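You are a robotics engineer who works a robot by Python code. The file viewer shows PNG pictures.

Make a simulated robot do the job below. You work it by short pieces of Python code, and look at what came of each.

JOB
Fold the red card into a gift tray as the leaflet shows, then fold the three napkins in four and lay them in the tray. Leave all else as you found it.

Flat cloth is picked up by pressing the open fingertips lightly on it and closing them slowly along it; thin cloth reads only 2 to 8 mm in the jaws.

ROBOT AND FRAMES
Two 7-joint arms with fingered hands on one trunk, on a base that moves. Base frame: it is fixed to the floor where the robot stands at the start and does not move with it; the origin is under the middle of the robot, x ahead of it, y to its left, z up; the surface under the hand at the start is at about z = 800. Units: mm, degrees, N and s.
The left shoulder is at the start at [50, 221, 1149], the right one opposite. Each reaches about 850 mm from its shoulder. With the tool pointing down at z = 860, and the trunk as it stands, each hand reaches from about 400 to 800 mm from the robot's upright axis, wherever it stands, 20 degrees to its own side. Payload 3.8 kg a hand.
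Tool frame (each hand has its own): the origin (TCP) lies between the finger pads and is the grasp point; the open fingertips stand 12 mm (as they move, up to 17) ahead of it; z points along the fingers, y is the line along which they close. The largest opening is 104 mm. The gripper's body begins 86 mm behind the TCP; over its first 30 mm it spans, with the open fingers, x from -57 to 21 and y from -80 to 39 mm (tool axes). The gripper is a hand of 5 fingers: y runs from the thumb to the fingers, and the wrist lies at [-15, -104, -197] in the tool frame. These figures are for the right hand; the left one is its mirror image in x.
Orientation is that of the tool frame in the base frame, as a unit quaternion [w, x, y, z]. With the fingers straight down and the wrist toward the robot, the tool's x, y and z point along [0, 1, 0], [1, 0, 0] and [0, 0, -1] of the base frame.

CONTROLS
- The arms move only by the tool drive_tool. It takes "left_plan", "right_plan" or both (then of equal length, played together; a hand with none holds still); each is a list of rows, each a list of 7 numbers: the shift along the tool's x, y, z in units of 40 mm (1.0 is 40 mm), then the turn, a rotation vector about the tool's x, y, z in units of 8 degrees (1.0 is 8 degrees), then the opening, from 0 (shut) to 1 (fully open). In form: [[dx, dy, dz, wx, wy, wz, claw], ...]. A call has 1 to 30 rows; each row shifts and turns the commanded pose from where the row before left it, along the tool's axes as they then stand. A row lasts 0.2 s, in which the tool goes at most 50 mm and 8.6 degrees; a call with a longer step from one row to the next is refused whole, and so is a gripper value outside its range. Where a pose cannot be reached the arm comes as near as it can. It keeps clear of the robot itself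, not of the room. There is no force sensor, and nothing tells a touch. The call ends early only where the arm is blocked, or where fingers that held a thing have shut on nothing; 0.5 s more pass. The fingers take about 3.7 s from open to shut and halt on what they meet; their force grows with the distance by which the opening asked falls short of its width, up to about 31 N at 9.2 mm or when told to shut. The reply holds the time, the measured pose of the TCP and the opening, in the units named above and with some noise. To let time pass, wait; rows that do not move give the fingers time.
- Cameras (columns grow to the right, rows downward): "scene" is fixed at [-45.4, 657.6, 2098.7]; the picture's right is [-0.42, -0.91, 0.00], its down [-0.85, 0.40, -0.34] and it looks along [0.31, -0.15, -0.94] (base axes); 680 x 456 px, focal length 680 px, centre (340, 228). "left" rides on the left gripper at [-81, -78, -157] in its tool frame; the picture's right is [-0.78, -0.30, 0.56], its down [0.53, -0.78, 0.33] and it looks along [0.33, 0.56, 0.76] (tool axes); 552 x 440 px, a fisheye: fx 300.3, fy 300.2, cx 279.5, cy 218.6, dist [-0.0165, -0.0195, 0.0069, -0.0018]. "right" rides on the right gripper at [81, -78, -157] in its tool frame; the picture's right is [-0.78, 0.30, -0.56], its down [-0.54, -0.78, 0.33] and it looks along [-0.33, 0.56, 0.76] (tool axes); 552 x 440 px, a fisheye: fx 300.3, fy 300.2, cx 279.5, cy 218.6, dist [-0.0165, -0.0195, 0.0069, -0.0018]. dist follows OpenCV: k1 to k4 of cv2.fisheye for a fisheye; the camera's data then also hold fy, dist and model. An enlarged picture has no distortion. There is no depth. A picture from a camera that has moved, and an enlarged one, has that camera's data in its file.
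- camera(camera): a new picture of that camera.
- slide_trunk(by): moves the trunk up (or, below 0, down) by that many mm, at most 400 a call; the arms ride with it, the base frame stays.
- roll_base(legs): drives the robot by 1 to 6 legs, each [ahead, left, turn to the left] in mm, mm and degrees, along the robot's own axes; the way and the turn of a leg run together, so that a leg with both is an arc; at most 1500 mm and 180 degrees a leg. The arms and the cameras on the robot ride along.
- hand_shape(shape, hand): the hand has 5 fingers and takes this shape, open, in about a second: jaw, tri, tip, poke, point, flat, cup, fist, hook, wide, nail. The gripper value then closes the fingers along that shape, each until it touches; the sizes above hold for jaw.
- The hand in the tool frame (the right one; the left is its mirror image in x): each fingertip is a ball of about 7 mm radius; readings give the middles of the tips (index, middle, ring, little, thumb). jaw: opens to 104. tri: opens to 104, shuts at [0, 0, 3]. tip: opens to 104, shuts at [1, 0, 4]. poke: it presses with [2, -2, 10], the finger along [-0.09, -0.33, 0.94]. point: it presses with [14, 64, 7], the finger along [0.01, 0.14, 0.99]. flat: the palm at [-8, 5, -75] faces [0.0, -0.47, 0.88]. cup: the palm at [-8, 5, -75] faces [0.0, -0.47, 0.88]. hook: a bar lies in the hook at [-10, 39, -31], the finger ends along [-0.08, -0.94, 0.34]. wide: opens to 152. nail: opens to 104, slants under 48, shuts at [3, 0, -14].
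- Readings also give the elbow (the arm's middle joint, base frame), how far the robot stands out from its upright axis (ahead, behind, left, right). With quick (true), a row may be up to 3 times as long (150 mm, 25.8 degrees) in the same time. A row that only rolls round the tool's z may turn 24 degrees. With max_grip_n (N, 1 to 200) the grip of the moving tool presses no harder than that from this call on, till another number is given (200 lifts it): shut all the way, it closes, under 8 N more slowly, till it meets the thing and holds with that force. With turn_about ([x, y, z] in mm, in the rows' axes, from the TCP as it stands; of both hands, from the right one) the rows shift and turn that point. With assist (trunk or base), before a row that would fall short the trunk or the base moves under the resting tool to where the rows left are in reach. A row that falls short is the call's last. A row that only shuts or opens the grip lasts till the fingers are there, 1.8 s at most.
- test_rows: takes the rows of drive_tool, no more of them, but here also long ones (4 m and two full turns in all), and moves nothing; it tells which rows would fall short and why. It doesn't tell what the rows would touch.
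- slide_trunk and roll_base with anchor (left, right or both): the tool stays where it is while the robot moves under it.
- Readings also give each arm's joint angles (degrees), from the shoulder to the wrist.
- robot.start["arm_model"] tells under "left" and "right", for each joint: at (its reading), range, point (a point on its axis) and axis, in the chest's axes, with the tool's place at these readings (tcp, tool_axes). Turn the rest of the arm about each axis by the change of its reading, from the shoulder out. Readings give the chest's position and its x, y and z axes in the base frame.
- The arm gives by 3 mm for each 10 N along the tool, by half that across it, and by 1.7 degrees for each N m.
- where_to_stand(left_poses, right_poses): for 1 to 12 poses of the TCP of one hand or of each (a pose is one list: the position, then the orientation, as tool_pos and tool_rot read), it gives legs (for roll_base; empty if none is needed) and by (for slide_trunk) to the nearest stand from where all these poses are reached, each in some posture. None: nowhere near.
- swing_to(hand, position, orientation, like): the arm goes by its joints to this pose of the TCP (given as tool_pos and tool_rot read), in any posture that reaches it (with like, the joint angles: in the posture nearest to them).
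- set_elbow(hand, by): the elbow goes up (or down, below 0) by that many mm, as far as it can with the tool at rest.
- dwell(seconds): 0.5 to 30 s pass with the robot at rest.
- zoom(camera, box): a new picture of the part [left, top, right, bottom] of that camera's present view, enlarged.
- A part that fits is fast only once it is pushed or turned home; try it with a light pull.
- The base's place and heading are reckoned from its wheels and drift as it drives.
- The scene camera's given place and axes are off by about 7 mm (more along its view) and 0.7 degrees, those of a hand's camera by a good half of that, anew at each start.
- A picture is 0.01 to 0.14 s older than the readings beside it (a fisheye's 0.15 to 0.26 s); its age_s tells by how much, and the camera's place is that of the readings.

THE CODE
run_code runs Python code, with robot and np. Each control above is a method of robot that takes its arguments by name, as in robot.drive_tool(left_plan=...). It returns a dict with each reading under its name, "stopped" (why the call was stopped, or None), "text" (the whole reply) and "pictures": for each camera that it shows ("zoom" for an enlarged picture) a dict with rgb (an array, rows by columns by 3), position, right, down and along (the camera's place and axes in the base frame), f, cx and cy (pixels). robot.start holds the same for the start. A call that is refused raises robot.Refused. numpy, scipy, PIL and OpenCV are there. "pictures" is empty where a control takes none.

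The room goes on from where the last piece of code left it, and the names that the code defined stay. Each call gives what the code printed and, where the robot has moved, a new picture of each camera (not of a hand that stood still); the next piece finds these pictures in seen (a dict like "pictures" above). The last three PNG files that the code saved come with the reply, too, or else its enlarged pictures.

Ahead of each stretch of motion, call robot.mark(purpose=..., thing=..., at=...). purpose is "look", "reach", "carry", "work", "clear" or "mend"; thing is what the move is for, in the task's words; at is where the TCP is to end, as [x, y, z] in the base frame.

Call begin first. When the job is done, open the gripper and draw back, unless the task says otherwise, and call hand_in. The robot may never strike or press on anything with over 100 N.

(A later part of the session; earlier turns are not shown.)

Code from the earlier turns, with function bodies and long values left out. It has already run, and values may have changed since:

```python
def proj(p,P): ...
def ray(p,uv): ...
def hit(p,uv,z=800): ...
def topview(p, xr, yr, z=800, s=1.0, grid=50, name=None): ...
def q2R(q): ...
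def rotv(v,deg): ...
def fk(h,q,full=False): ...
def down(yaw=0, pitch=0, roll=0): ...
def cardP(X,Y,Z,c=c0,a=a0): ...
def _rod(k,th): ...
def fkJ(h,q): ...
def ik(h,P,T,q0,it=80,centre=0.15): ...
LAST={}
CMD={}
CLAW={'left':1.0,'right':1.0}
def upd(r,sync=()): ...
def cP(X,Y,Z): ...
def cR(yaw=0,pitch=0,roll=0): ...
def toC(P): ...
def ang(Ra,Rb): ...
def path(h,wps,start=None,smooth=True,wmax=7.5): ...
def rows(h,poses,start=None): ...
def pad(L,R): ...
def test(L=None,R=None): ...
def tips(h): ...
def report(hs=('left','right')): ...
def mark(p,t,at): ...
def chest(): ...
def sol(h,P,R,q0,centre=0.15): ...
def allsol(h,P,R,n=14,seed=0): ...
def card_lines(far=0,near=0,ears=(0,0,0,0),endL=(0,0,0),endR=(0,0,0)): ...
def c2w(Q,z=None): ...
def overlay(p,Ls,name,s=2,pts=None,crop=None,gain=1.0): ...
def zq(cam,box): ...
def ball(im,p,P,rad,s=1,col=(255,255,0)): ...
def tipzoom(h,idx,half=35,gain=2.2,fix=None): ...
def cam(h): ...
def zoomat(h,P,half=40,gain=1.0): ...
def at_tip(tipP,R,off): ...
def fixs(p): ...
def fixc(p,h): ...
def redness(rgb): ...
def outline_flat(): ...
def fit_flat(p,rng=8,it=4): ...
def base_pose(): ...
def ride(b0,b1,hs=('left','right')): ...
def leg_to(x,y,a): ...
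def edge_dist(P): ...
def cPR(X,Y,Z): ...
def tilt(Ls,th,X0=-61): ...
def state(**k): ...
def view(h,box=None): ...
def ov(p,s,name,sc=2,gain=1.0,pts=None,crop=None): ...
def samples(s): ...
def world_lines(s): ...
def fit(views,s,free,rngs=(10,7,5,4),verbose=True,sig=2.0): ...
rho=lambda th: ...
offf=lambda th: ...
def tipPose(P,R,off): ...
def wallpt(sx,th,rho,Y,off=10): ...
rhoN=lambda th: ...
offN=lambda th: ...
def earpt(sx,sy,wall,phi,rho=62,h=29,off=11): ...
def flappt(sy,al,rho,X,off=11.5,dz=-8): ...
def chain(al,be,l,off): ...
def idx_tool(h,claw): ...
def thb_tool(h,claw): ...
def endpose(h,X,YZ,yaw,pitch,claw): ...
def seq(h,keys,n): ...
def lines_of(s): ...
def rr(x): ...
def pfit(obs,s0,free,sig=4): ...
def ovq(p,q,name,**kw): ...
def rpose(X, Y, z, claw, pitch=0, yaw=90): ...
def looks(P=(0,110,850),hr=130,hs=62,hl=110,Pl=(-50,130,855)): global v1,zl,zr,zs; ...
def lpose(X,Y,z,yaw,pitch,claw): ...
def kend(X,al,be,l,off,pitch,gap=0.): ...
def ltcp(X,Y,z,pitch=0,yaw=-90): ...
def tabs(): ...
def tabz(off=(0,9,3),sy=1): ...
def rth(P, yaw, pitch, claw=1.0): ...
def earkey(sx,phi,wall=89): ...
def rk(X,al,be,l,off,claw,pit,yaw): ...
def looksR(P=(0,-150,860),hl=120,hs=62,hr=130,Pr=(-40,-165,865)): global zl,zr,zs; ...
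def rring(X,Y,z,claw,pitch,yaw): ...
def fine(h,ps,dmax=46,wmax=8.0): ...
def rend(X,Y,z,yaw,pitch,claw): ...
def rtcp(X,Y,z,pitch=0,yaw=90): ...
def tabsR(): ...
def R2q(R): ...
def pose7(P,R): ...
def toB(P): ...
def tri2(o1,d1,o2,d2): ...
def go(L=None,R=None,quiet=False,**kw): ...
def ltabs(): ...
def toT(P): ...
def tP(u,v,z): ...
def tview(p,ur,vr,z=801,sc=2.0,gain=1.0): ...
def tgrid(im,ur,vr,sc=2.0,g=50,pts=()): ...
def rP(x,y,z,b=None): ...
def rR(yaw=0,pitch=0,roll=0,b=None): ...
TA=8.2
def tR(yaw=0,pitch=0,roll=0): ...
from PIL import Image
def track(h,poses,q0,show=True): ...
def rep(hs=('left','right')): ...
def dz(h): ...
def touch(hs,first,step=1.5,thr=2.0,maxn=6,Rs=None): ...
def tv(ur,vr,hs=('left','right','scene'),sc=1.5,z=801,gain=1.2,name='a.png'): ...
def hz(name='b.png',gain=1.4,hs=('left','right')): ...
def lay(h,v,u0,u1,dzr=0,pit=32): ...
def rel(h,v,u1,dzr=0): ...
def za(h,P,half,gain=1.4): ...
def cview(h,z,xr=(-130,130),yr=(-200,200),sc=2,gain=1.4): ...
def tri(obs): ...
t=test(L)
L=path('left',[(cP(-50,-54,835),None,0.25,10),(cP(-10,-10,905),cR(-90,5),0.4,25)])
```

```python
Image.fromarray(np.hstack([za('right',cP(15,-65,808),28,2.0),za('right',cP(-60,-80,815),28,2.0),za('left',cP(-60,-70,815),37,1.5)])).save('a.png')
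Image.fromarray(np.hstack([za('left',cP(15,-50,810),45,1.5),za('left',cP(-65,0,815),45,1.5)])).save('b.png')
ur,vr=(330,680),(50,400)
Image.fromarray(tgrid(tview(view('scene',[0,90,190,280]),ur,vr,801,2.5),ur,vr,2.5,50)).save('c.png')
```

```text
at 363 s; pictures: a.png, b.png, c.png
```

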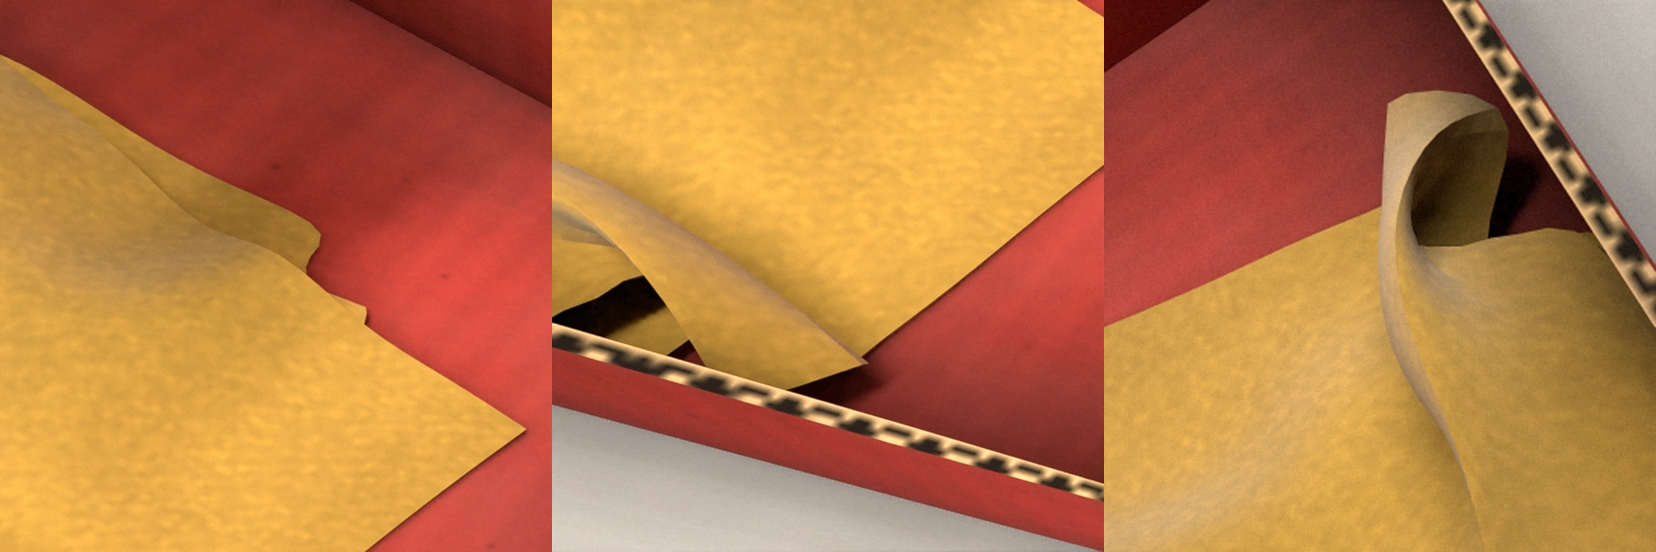

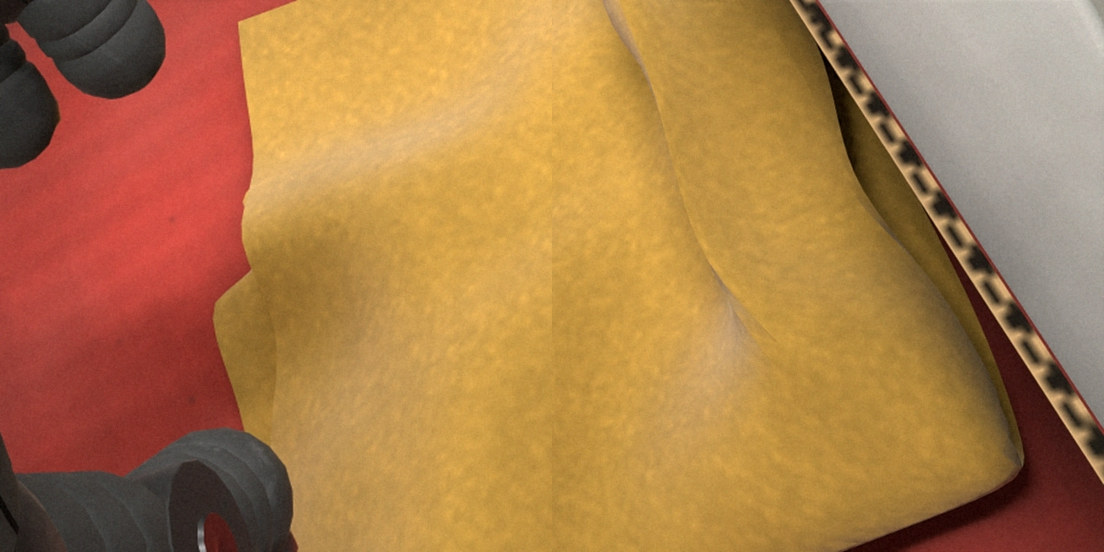

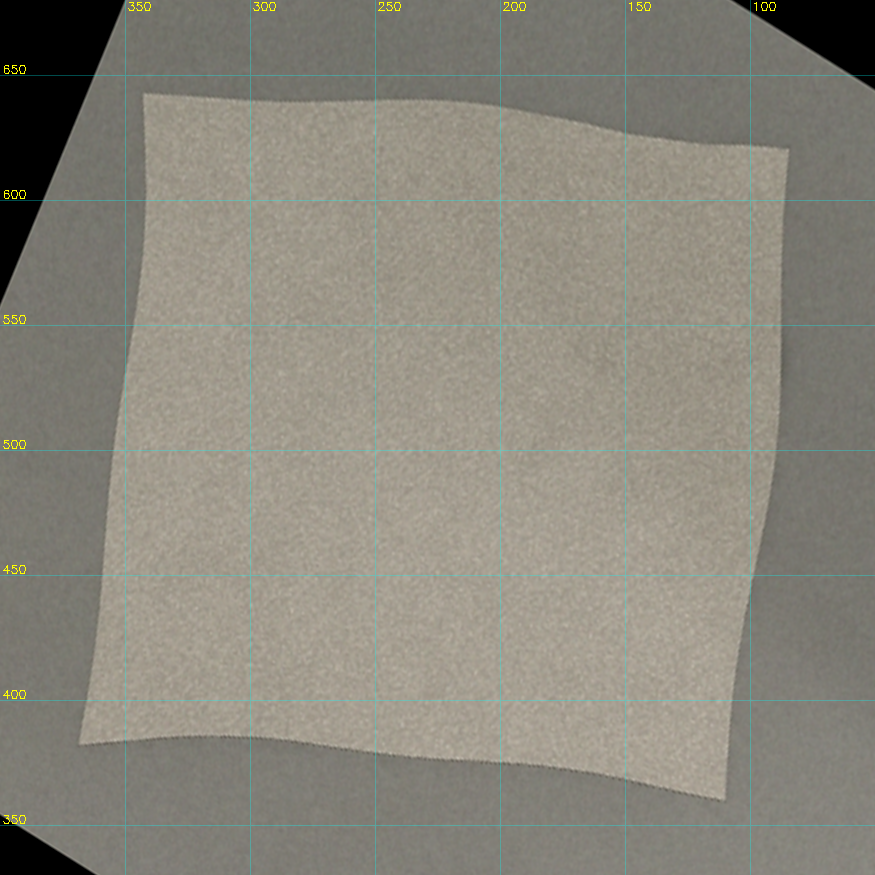

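```python
mark('reach','white napkin',tP(410,343,860))
r=robot.roll_base(legs=[leg_to(*np.r_[tP(-290,300,0)[:2],TA])]); upd(r,('left','right')); print(r['stopped'],base_pose())
L=path('left',[(tP(290,320,920),tR(-35,3),0.3,35),(tP(405,343,865),tR(-5.4,0.7),0.27,28)])
R=path('right',[(tP(270,90,945),tR(-3,1),0.35,28),(tP(386,130,869),tR(-5.4,0.7),0.27,24)])
t=test(L,R)
if 'fall short' not in t['text']:
    go(L,R,quiet=True); rep(); tv((300,560),(50,420),hs=('left','right'),sc=2.4)
```

```text
None [-85.7 852.3   7.8]
test 14 rows: every row is in reach
left fingertips at the last pose, as now bent (base frame): [[619.0, 992.0, 863.0], [618.0, 1009.0, 862.0], [619.0, 1026.0, 866.0], [620.0, 1040.0, 878.0], [562.0, 995.0, 863.0]]
right fingertips at the last pose, as now bent (base frame): [[637.0, 791.0, 866.0], [638.0, 774.0, 866.0], [639.0, 757.0, 870.0], [642.0, 743.0, 882.0], [566.0, 781.0, 866.0]]
left T [405.7 342.8 864.8] meas-cmd [ 0.8 -0.1 -0.2] rot 0.4 grip 27.6 tips z [861.0, 861.3, 866.2, 877.4, 861.9] q [66, 5, -61, 43, 32, -53, 34]
right T [386.1 130.2 869.9] meas-cmd [0.1 0.2 0.9] rot 0.4 grip 28.3 tips z [866.3, 866.4, 869.9, 882.8, 866.3] q [55, 20, -46, 63, 24, -63, 36]
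at 369 s; pictures: scene, right, left, a.png
```

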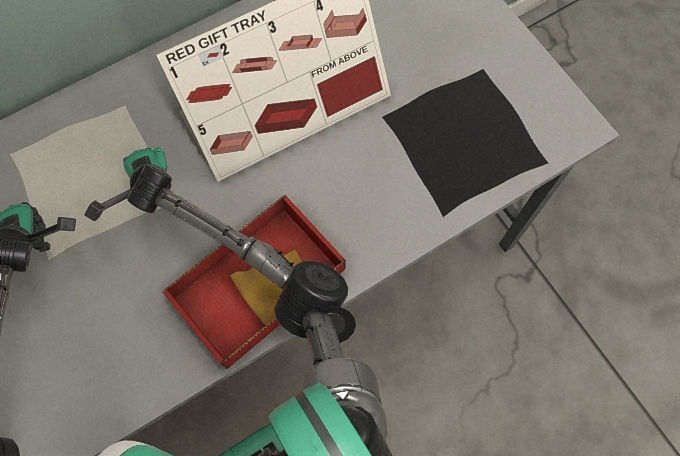

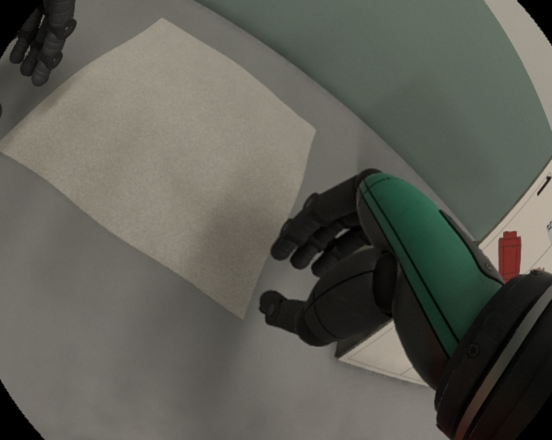

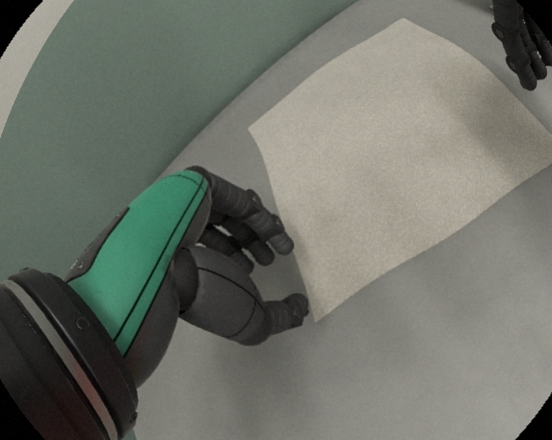

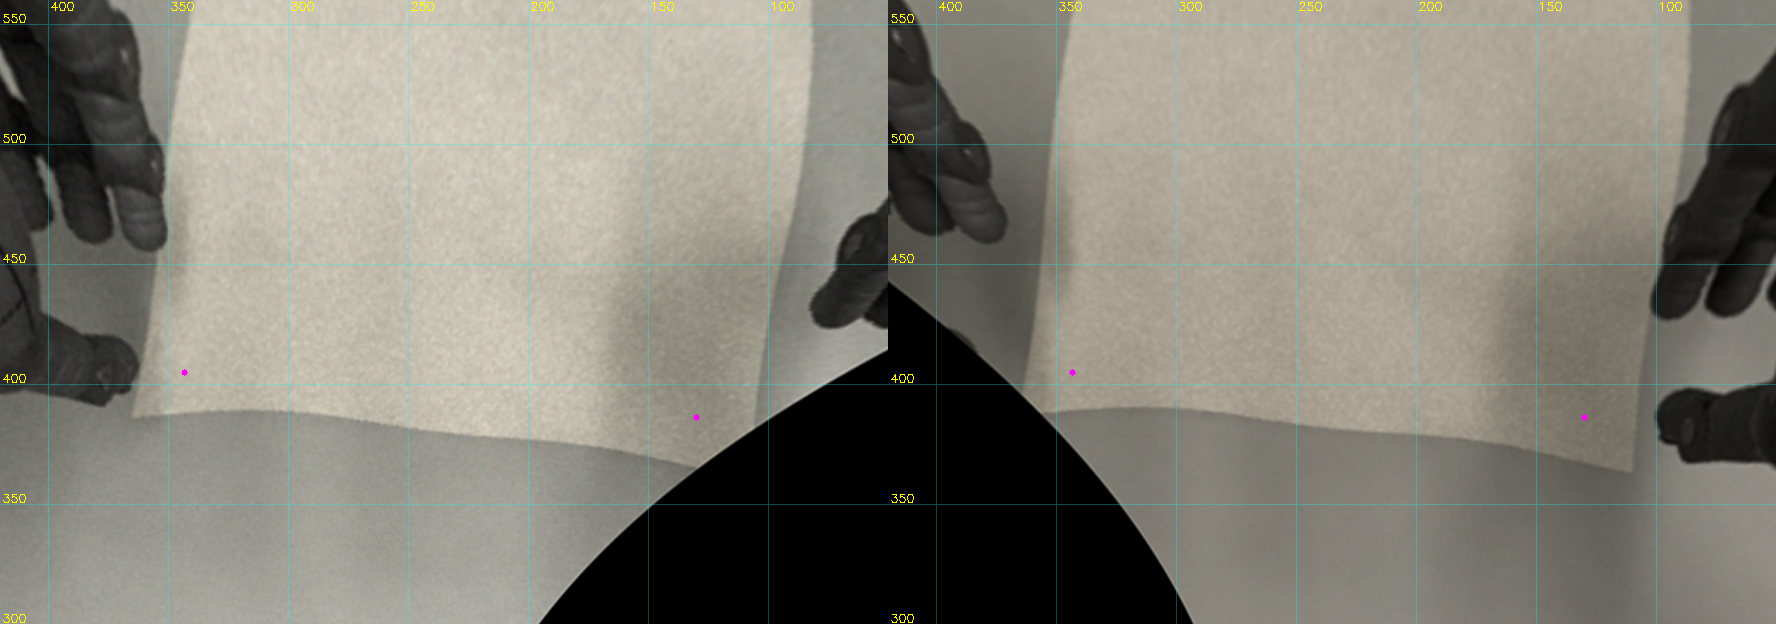

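```python
mark('reach','white napkin',tP(415,340,811))
L=path('left',[(tP(415,340,830),None,0.27,18),(tP(415,340,817),None,0.27,7)])
R=path('right',[(tP(397,136,834),None,0.27,18),(tP(397,136,821),None,0.27,7)])
go(L,R,quiet=True); f0={h:dz(h) for h in('left','right')}; print(f0)
def touch2(hs,first,f0,step=1.2,thr=1.1,maxn=6):
    d={h:first for h in hs}
    for i in range(maxn):
        a={h:path(h,[(CMD[h][0]-[0,0,d[h]],None,None,4)]) for h in hs if d[h]>0}
        if not a: break
        go(a.get('left'),a.get('right'),quiet=True)
        print({h:(float(round(CMD[h][0][2],1)),float(round(dz(h)-f0[h],1))) for h in hs})
        d={h:(step if dz(h)-f0[h]<thr else 0) for h in hs}
touch2(('left','right'),5.5,f0,step=1.5); rep(); hz()
```

```text
{'left': np.float64(-0.10000000000002274), 'right': np.float64(0.5)}
{'left': (811.5, 0.1), 'right': (815.5, 0.2)}
{'left': (810.0, 1.6), 'right': (814.0, 1.0)}
{'left': (810.0, 1.7), 'right': (812.5, 2.2)}
left T [412.6 340.1 811.6] meas-cmd [-2.4 -0.2  1.6] rot 0.3 grip 28.0 tips z [807.8, 808.1, 812.9, 824.1, 808.7] q [71, -9, -69, 11, 46, -36, 24]
right T [397.  136.  815.2] meas-cmd [-0.  -0.   2.7] rot 0.3 grip 29.0 tips z [811.6, 811.6, 815.1, 828.0, 812.2] q [55, 14, -47, 49, 22, -53, 35]
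at 372 s; pictures: scene, right, left, b.png
```

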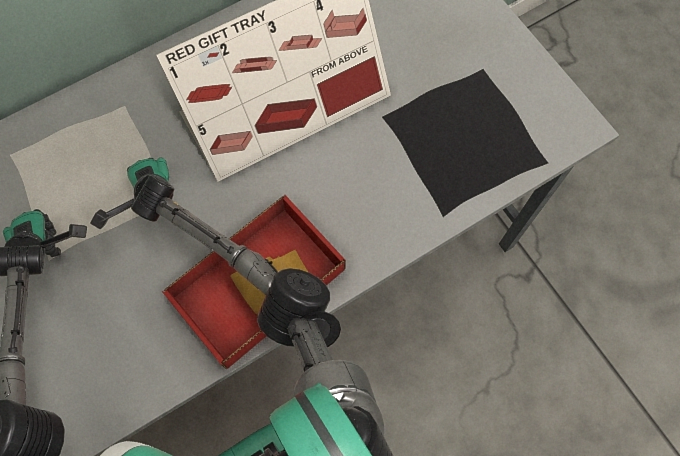

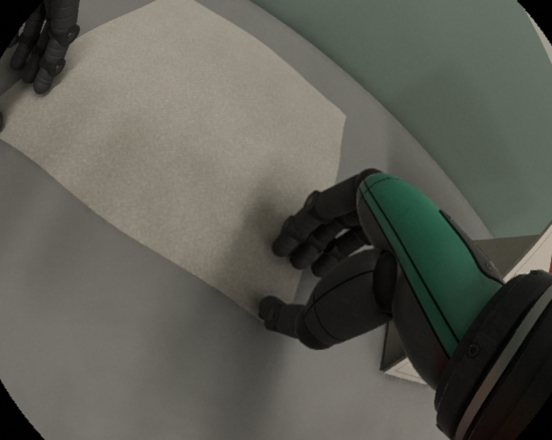

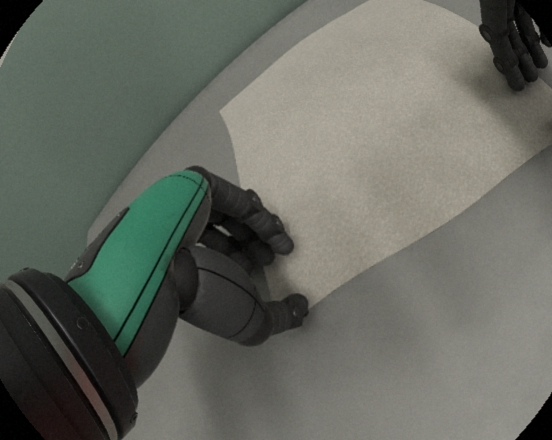

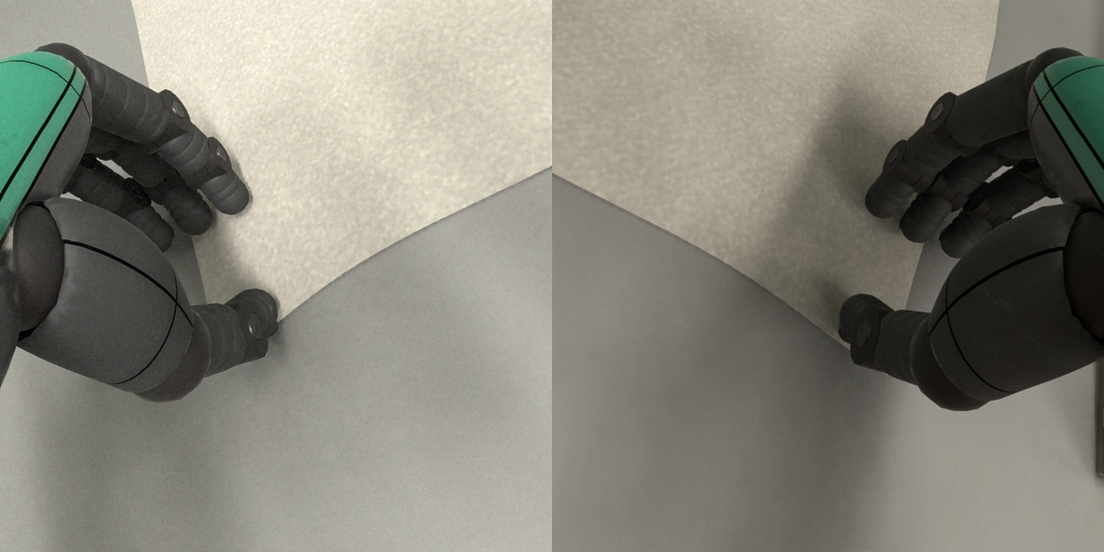

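```python
PL=CMD['left'][0].copy(); PR=CMD['right'][0].copy(); PR[2]=813.3
mark('work','white napkin',PL)
L=path('left',[(PL,None,0,4,7),(PL,None,0,4,2)],smooth=False)
R=path('right',[(PR,None,0,4,7),(PR,None,0,4,2)],smooth=False)
go(L,R,quiet=True,max_grip_n=14); rep(); print(LAST['left_fingertips'],LAST['right_fingertips'])
hz(); tv((300,680),(50,420),hs=('left','right','scene'),sc=1.6)
```

```text
left T [413.  340.1 811.4] meas-cmd [-2.  -0.2  1.4] rot 0.3 grip 0.0 tips z [807.7, 807.2, 811.0, 823.4, 807.9] q [71, -9, -69, 11, 46, -36, 24]
right T [397.  135.9 814.3] meas-cmd [ 0.1 -0.1  1. ] rot 0.4 grip 2.8 tips z [811.0, 812.0, 814.5, 827.1, 814.1] q [55, 14, -47, 49, 22, -53, 35]
[[-5.8, 2.3, 3.7], [10.1, 1.7, 4.2], [27.3, 0.4, 0.4], [41.6, 2.3, -11.9], [1.1, -2.5, 3.5]] [[6.6, 6.0, 3.4], [-10.5, 4.4, 2.4], [-26.7, 3.6, -0.1], [-41.9, 5.2, -12.6], [-0.1, -1.0, 0.2]]
at 378 s; pictures: scene, right, left, b.png, a.png
```

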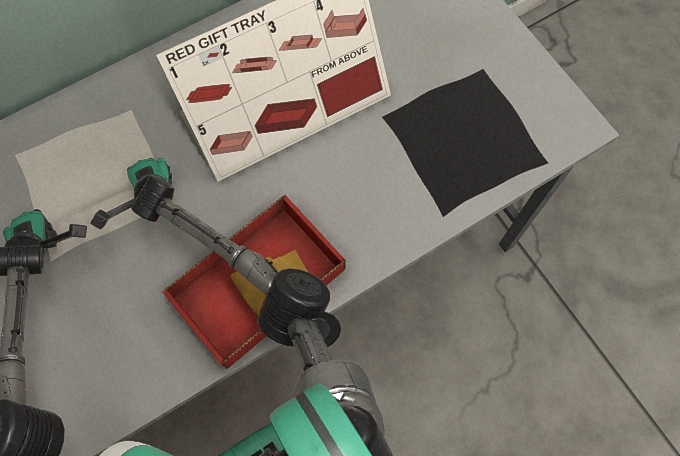

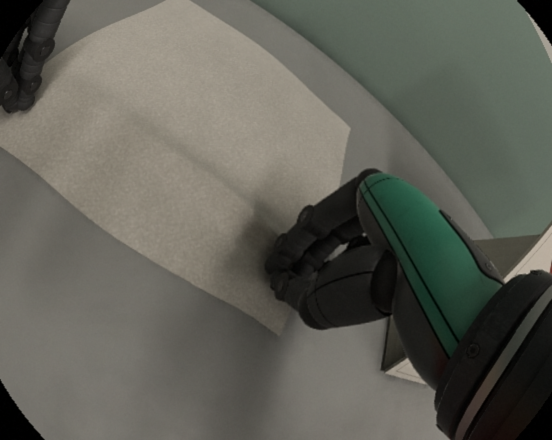

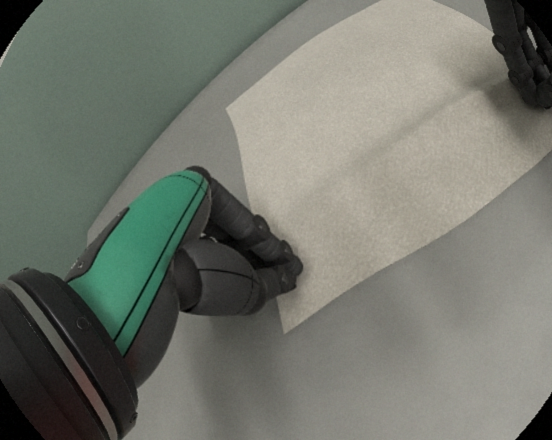

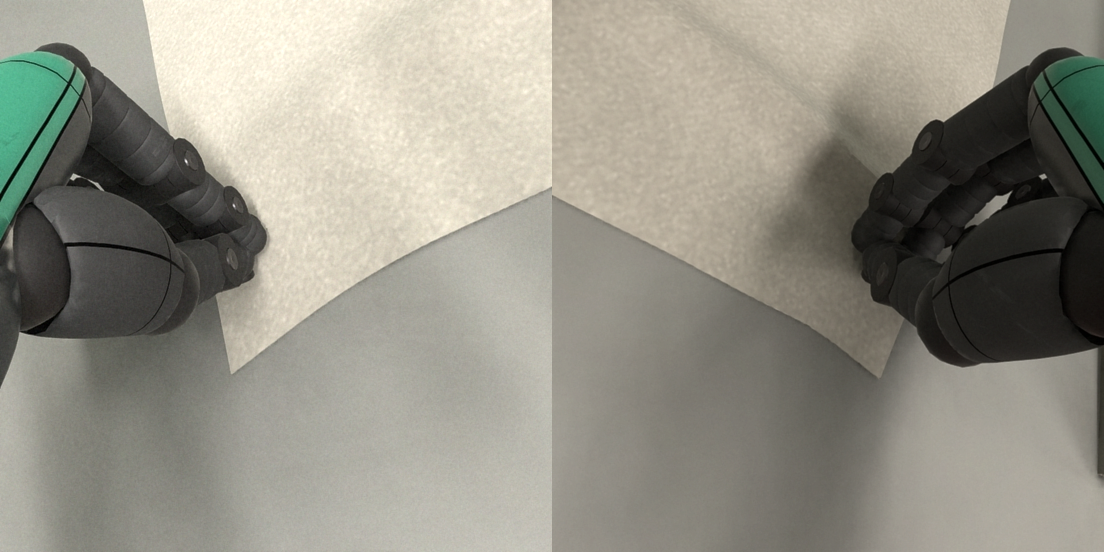

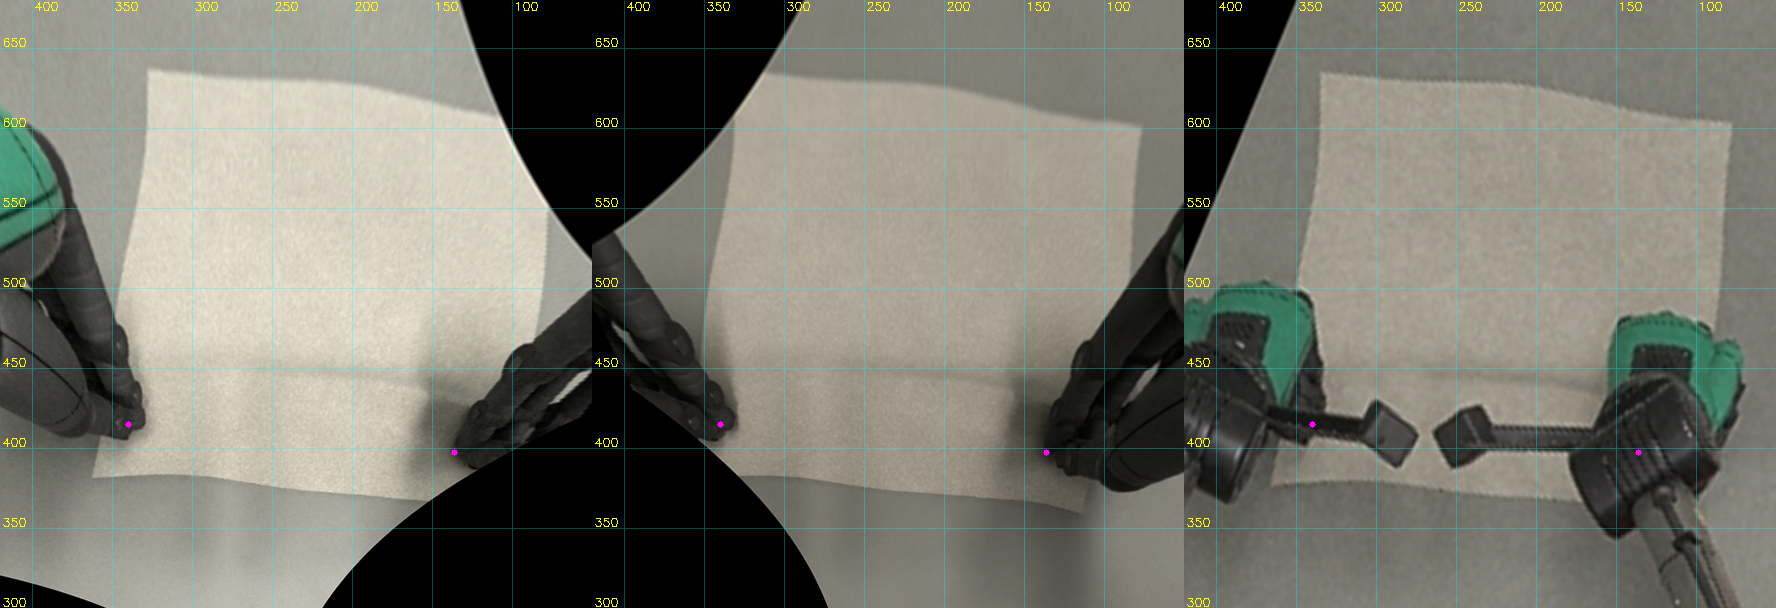

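```python
mark('carry','white napkin',tP(274,450,811))
L=path('left',[(tP(274,450,809.6),tR(2,0.7),0,14)])
R=path('right',[(tP(286,246,813.0),tR(2,0.7),0,14,len(L))])
t=test(L,R)
if 'fall short' not in t['text']:
    go(L,R,quiet=True); rep(); tv((180,560),(150,520),hs=('left','right','scene'),sc=1.6)
```

```text
test 13 rows: every row is in reach
left fingertips at the last pose, as now bent (base frame): [[448.0, 1078.0, 807.0], [444.0, 1094.0, 807.0], [439.0, 1110.0, 810.0], [438.0, 1125.0, 823.0], [442.0, 1084.0, 808.0]]
right fingertips at the last pose, as now bent (base frame): [[491.0, 891.0, 810.0], [494.0, 873.0, 811.0], [494.0, 857.0, 813.0], [499.0, 843.0, 825.0], [485.0, 883.0, 813.0]]
left T [271.3 450.5 810.8] meas-cmd [-2.7  0.1  1.2] rot 0.4 grip 0.0 tips z [806.6, 806.5, 809.4, 822.9, 808.8] q [51, 40, -70, 92, 25, -60, 61]
right T [286.1 246.5 815.9] meas-cmd [0.  0.5 2.9] rot 0.4 grip 0.0 tips z [811.3, 811.4, 816.6, 828.0, 812.3] q [42, 18, -53, 82, 13, -67, 48]
at 382 s; pictures: scene, right, left, a.png
```

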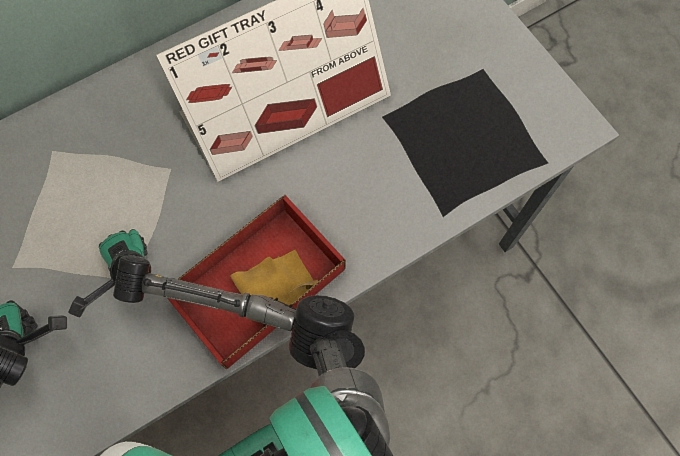

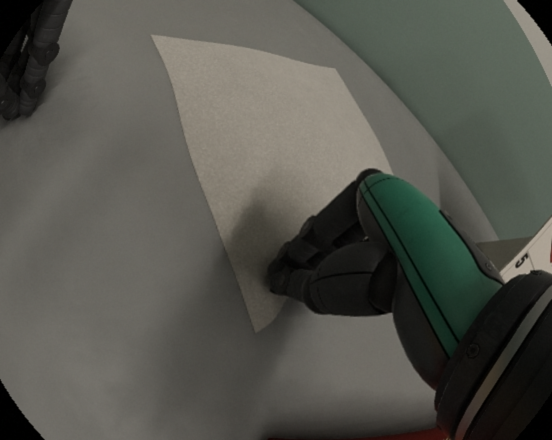

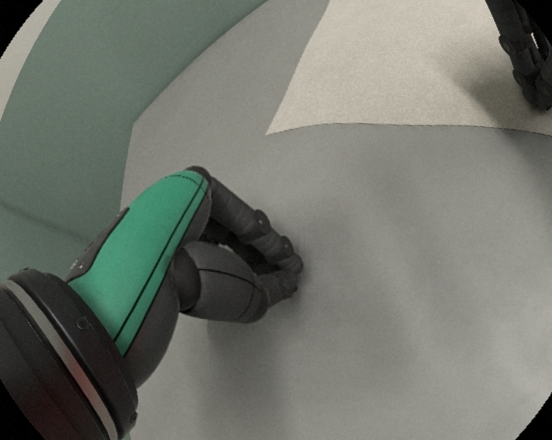

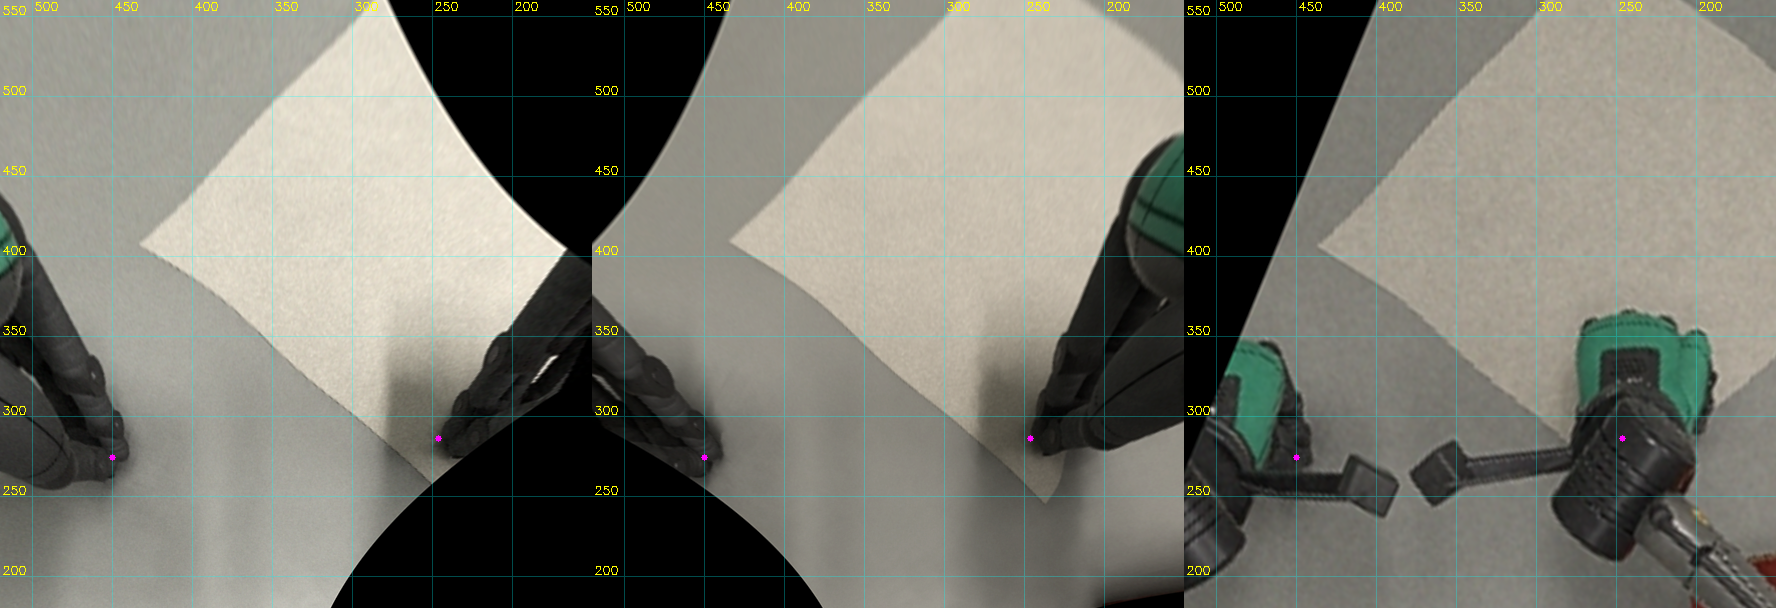

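```python
mark('mend','white napkin',tP(300,423,811))
piv=np.array([284,238.]); 
def arcp(a,z): 
    a_=np.radians(45.7+a); return tP(piv[0]+186*np.cos(a_),piv[1]+186*np.sin(a_),z)
L=path('left',[(tP(280,447,830),None,0.1,12),(arcp(0,832),tR(-30,0.7),0.35,28),(arcp(0,815),None,0.35,9),(arcp(0,809),None,0.35,3)])
L+=path('left',[(arcp(a,809),tR(-30+a*0.8,0.7),0.35,14) for a in np.linspace(4,40,10)],start=L[-1])
t=test(L)
if 'fall short' not in t['text']:
    go(L,quiet=True); rep(); tv((180,560),(150,520),hs=('left','right','scene'),sc=1.6)
```

```text
test 22 rows: left hand would fall short: row 10 (row 10: the arm is stretched; short by 4.0 mm and 0.0 degrees; another posture of the arm reaches the last pose; with assist the robot looks for a place from which the rows are in reach)
left fingertips at the last pose, as now bent (base frame): [[478.0, 1055.0, 807.0], [473.0, 1072.0, 807.0], [470.0, 1088.0, 810.0], [470.0, 1103.0, 823.0], [468.0, 1061.0, 809.0]]
at 382 s; pictures: scene
```

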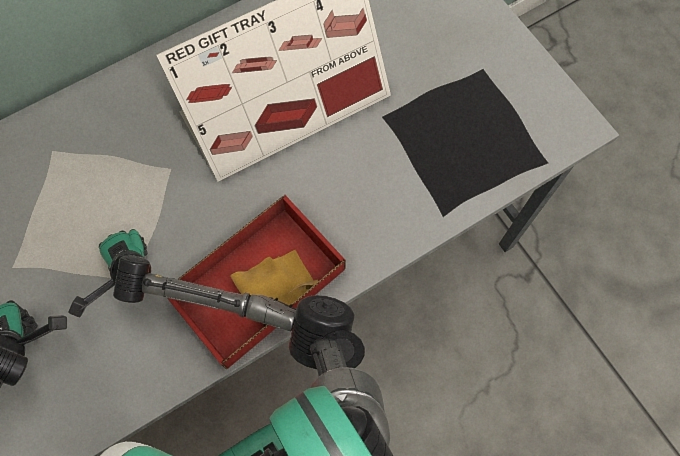

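```python
piv=np.array([259,248.])
R=path('right',[(tP(261,256,813.0),None,0,6)])
L1=path('left',[(tP(280,452,830),None,0.1,12),(arcp(0,832),tR(-35,0.7),0.3,24),(arcp(0,826),None,0.3,9)])
L2=path('left',[(arcp(0,815),None,0.3,9),(arcp(0,808.7),None,0.3,3)],start=L1[-1])
L2+=path('left',[(arcp(a,808.7),tR(-35+a*0.35,0.7),0.3,14) for a in np.linspace(4,40,10)],start=L2[-1])
t=test(L1+L2,R)
if 'fall short' not in t['text']:
    go(L1+L2,R,quiet=True); rep(); tv((180,560),(150,520),hs=('left','right','scene'),sc=1.6)
```

```text
test 24 rows: every row is in reach
left fingertips at the last pose, as now bent (base frame): [[449.0, 1059.0, 806.0], [451.0, 1077.0, 806.0], [454.0, 1093.0, 809.0], [460.0, 1107.0, 822.0], [442.0, 1069.0, 808.0]]
right fingertips at the last pose, as now bent (base frame): [[465.0, 894.0, 808.0], [463.0, 879.0, 809.0], [465.0, 863.0, 813.0], [470.0, 849.0, 825.0], [459.0, 887.0, 810.0]]
left T [270.7 434.  811.7] meas-cmd [-2.3  0.2  3. ] rot 0.4 grip 31.8 tips z [807.7, 808.3, 810.8, 824.9, 808.0] q [52, 42, -69, 89, 40, -47, 33]
right T [260.1 257.3 816.1] meas-cmd [-1.1  1.2  3.1] rot 0.4 grip 0.0 tips z [811.5, 811.6, 816.7, 828.1, 812.5] q [40, 20, -55, 88, 12, -69, 51]
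at 387 s; pictures: scene, right, left, a.png
```

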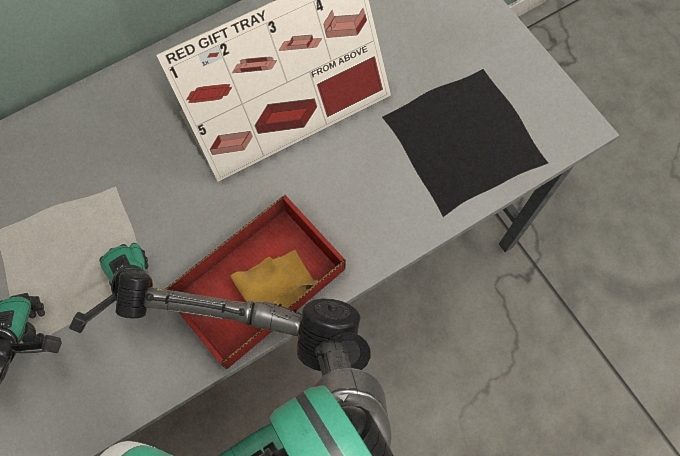

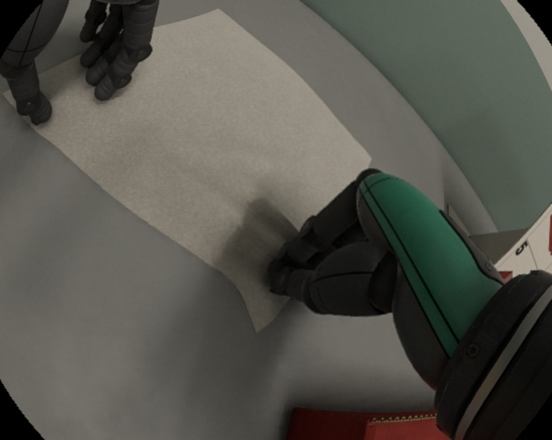

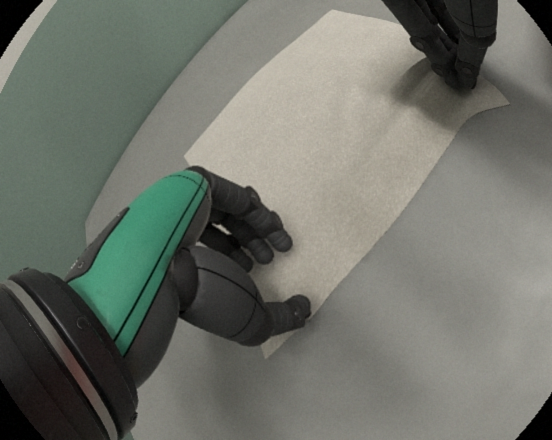

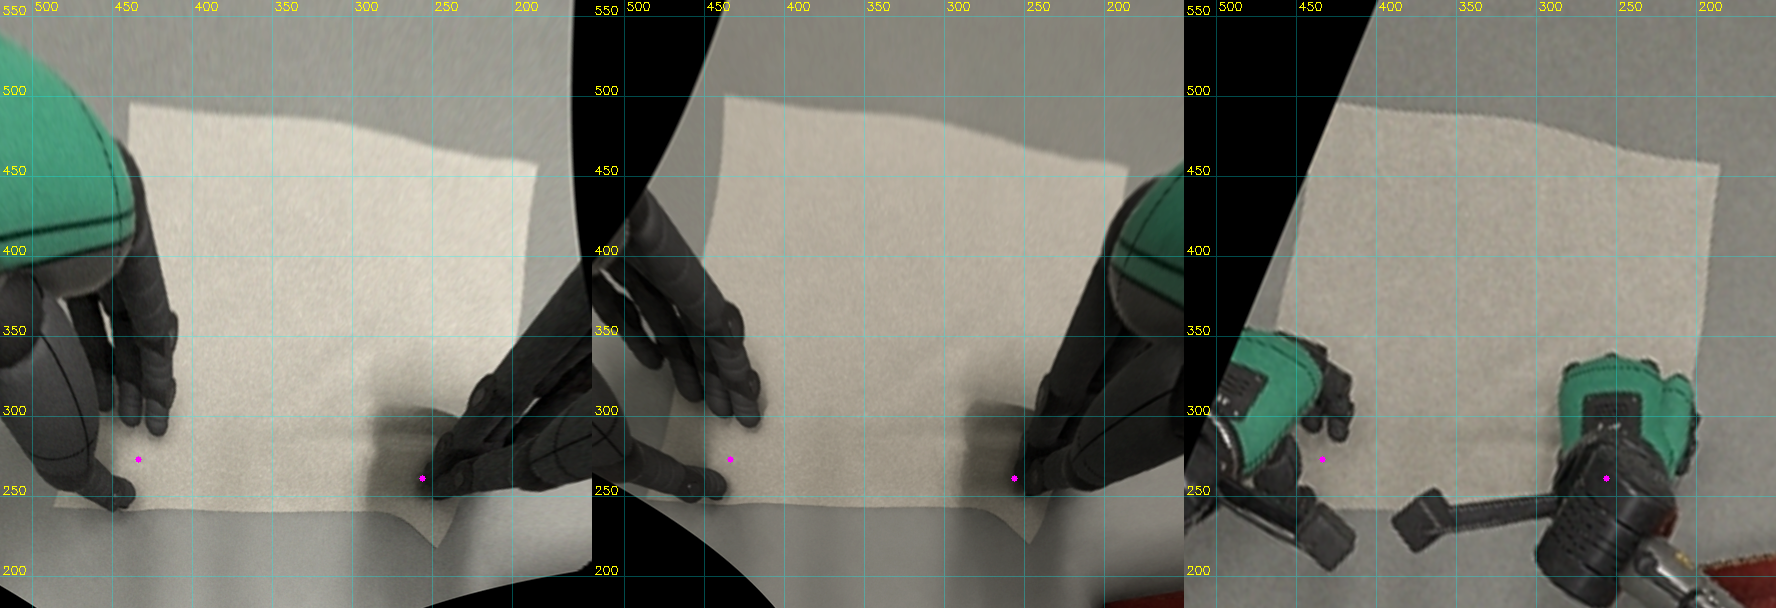

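```python
mark('reach','white napkin',tP(366,436,835))
PL=CMD['left'][0]; PR=CMD['right'][0]
L=path('left',[(PL+[0,0,5],None,0.3,4),(PL+[0,0,12],None,0.35,4),(tP(300,440,850),tR(-14,0.7),0.5,18)])
R=path('right',[(PR+[0,0,3],None,0.12,4,2),(PR+[0,0,10],None,0.2,4),(tP(280,248,854),tR(-5,0.7),0.4,18)])
go(L,R,quiet=True)
for h in('left','right'):
    r=robot.hand_shape(shape='tri',hand=h); upd(r); CLAW[h]=1.0
L=path('left',[(tP(364,436,838),tR(-9,1),0.6,9,8)])
R=path('right',[(tP(340,243,842),tR(-9,1),0.6,9,8)])
go(L,R,quiet=True); rep(); print(LAST['left_fingertips'],LAST['right_fingertips'])
tv((180,560),(150,520),hs=('left','right','scene'),sc=1.6)
```

```text
left T [362.  435.9 840.1] meas-cmd [-2.  -0.4  2.1] rot 0.2 grip 60.9 tips z [835.6, 836.4, 895.8, 901.8, 836.9] q [60, 28, -67, 67, 41, -51, 34]
right T [340.4 243.4 842.5] meas-cmd [0.3 0.5 0.5] rot 0.4 grip 64.0 tips z [839.3, 839.1, 898.2, 904.7, 838.3] q [50, 10, -51, 67, 10, -70, 53]
[[-7.3, 39.2, 5.1], [9.6, 37.5, 4.3], [25.2, -8.3, -55.9], [36.8, -7.5, -61.9], [0.4, -36.0, 2.6]] [[9.2, 38.5, 3.9], [-8.8, 36.7, 4.2], [-24.9, -7.4, -55.7], [-36.3, -8.3, -62.2], [-0.2, -39.1, 3.4]]
at 393 s; pictures: scene, right, left, a.png
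```

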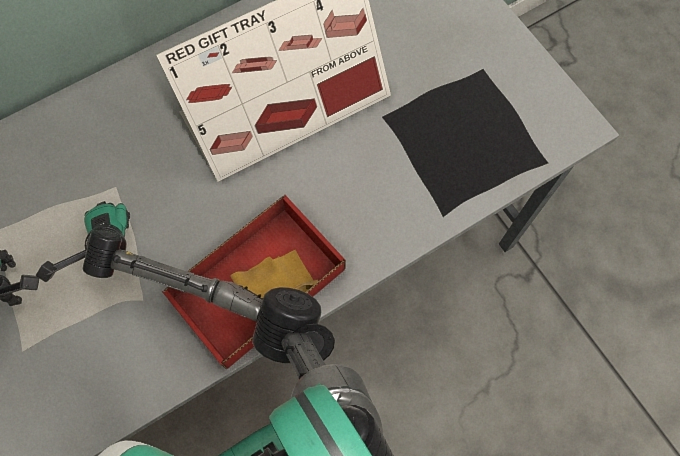

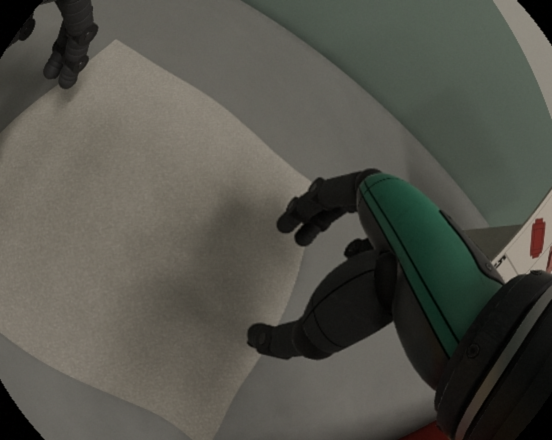

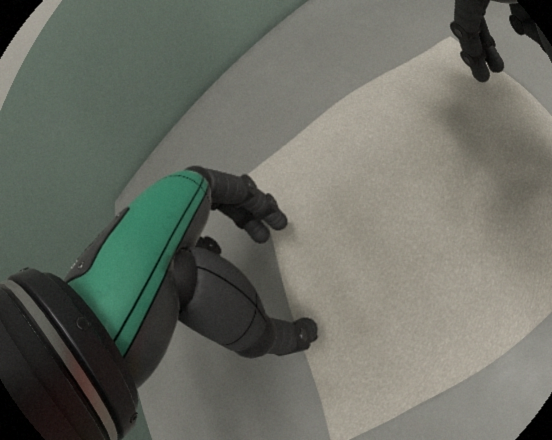

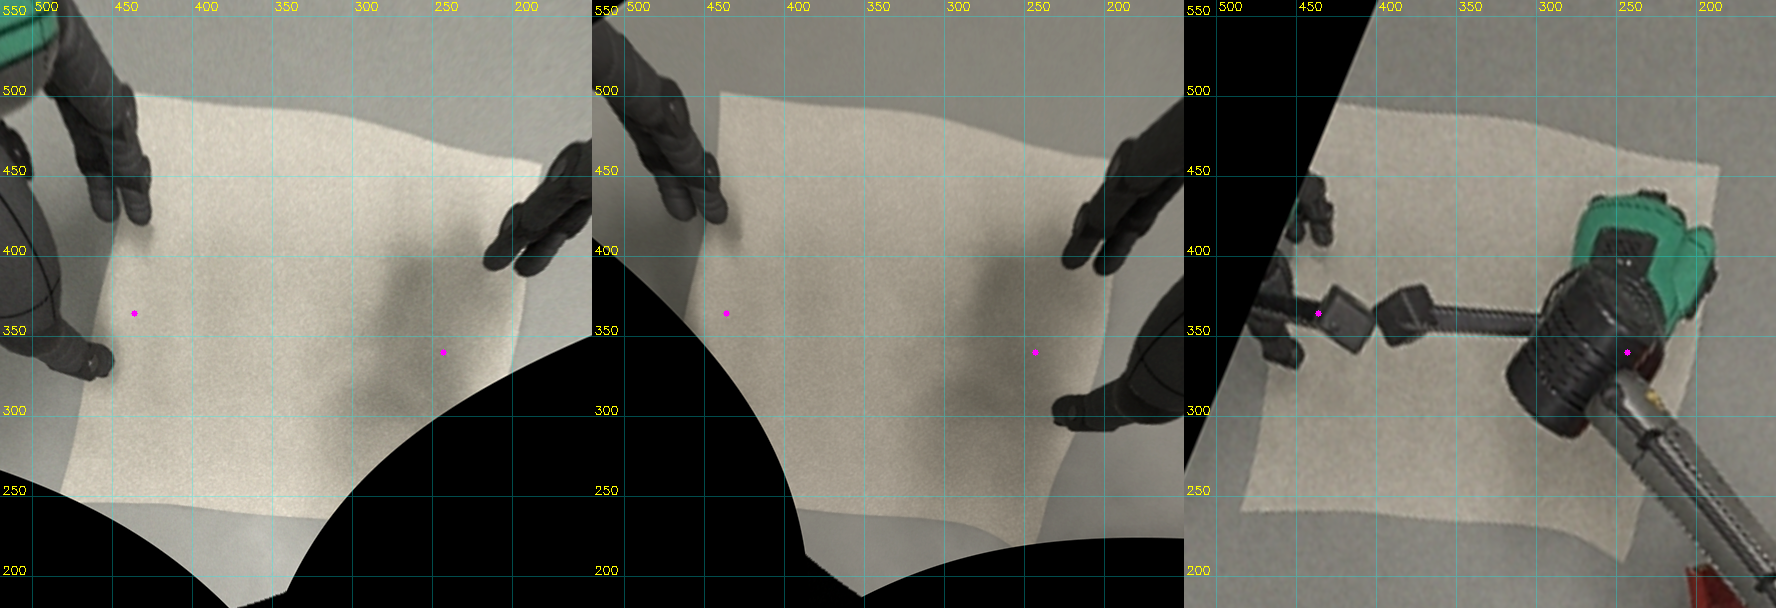

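```python
mark('reach','white napkin',tP(372,435,811))
L=path('left',[(tP(372.5,435,826),tR(-8,1.6),0.6,9),(tP(372.5,435,817),None,0.6,5)])
R=path('right',[(tP(346,241,830),tR(-8,0.6),0.6,9),(tP(346,241,821),None,0.6,5)])
go(L,R,quiet=True); f0={h:dz(h) for h in('left','right')}; print(f0)
touch2(('left','right'),7.5,f0,step=1.0,thr=1.6); rep()
```

```text
{'left': np.float64(1.2000000000001592), 'right': np.float64(0.6000000000001364)}
{'left': (809.5, 0.9), 'right': (813.5, 1.7)}
{'left': (808.5, 1.7), 'right': (813.5, 1.3)}
{'left': (808.5, 1.7), 'right': (812.5, 2.2)}
left T [370.3 434.8 811.4] meas-cmd [-2.1 -0.5  2.9] rot 0.3 grip 61.6 tips z [808.5, 808.0, 865.6, 873.3, 807.8] q [59, 24, -67, 60, 39, -46, 34]
right T [346.2 241.5 815.3] meas-cmd [0.1 0.5 2.8] rot 0.3 grip 61.6 tips z [811.9, 811.6, 869.7, 876.6, 811.3] q [50, 8, -51, 61, 10, -64, 52]
at 395 s; pictures: scene, right, left
```

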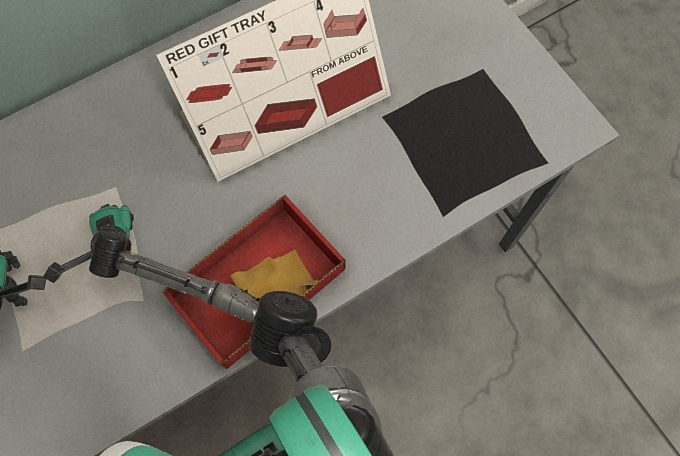

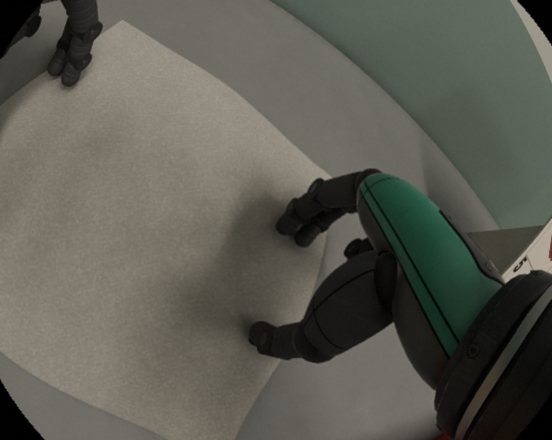

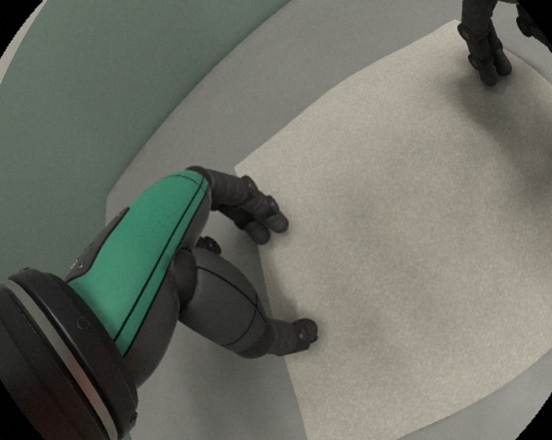

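```python
PL=CMD['left'][0].copy(); PR=CMD['right'][0].copy()
mark('work','white napkin',PL)
L=path('left',[(PL,None,0.3,4,7)],smooth=False)
R=path('right',[(PR,None,0.3,4,7)],smooth=False)
go(L,R,quiet=True,max_grip_n=14); rep(); print(LAST['left_fingertips'],LAST['right_fingertips'])
hz(gain=1.2); tv((180,560),(150,520),hs=('left','right','scene'),sc=1.6)
```

```text
left T [370.3 435.4 810.9] meas-cmd [-2.2  0.1  2.4] rot 0.2 grip 31.5 tips z [807.4, 808.5, 865.4, 872.8, 808.2] q [59, 24, -67, 60, 39, -46, 34]
right T [346.  241.1 815.7] meas-cmd [0.  0.1 3.2] rot 0.4 grip 29.4 tips z [812.4, 812.1, 871.2, 877.3, 812.2] q [50, 8, -51, 62, 10, -64, 52]
[[-7.8, 21.7, 4.1], [8.8, 21.9, 3.0], [24.6, -7.4, -54.7], [36.3, -7.8, -62.1], [0.2, -21.0, 2.1]] [[9.0, 23.8, 3.7], [-9.7, 21.5, 3.9], [-24.8, -7.3, -55.6], [-36.2, -8.3, -61.7], [-0.7, -22.3, 3.2]]
at 399 s; pictures: scene, right, left, b.png, a.png
```

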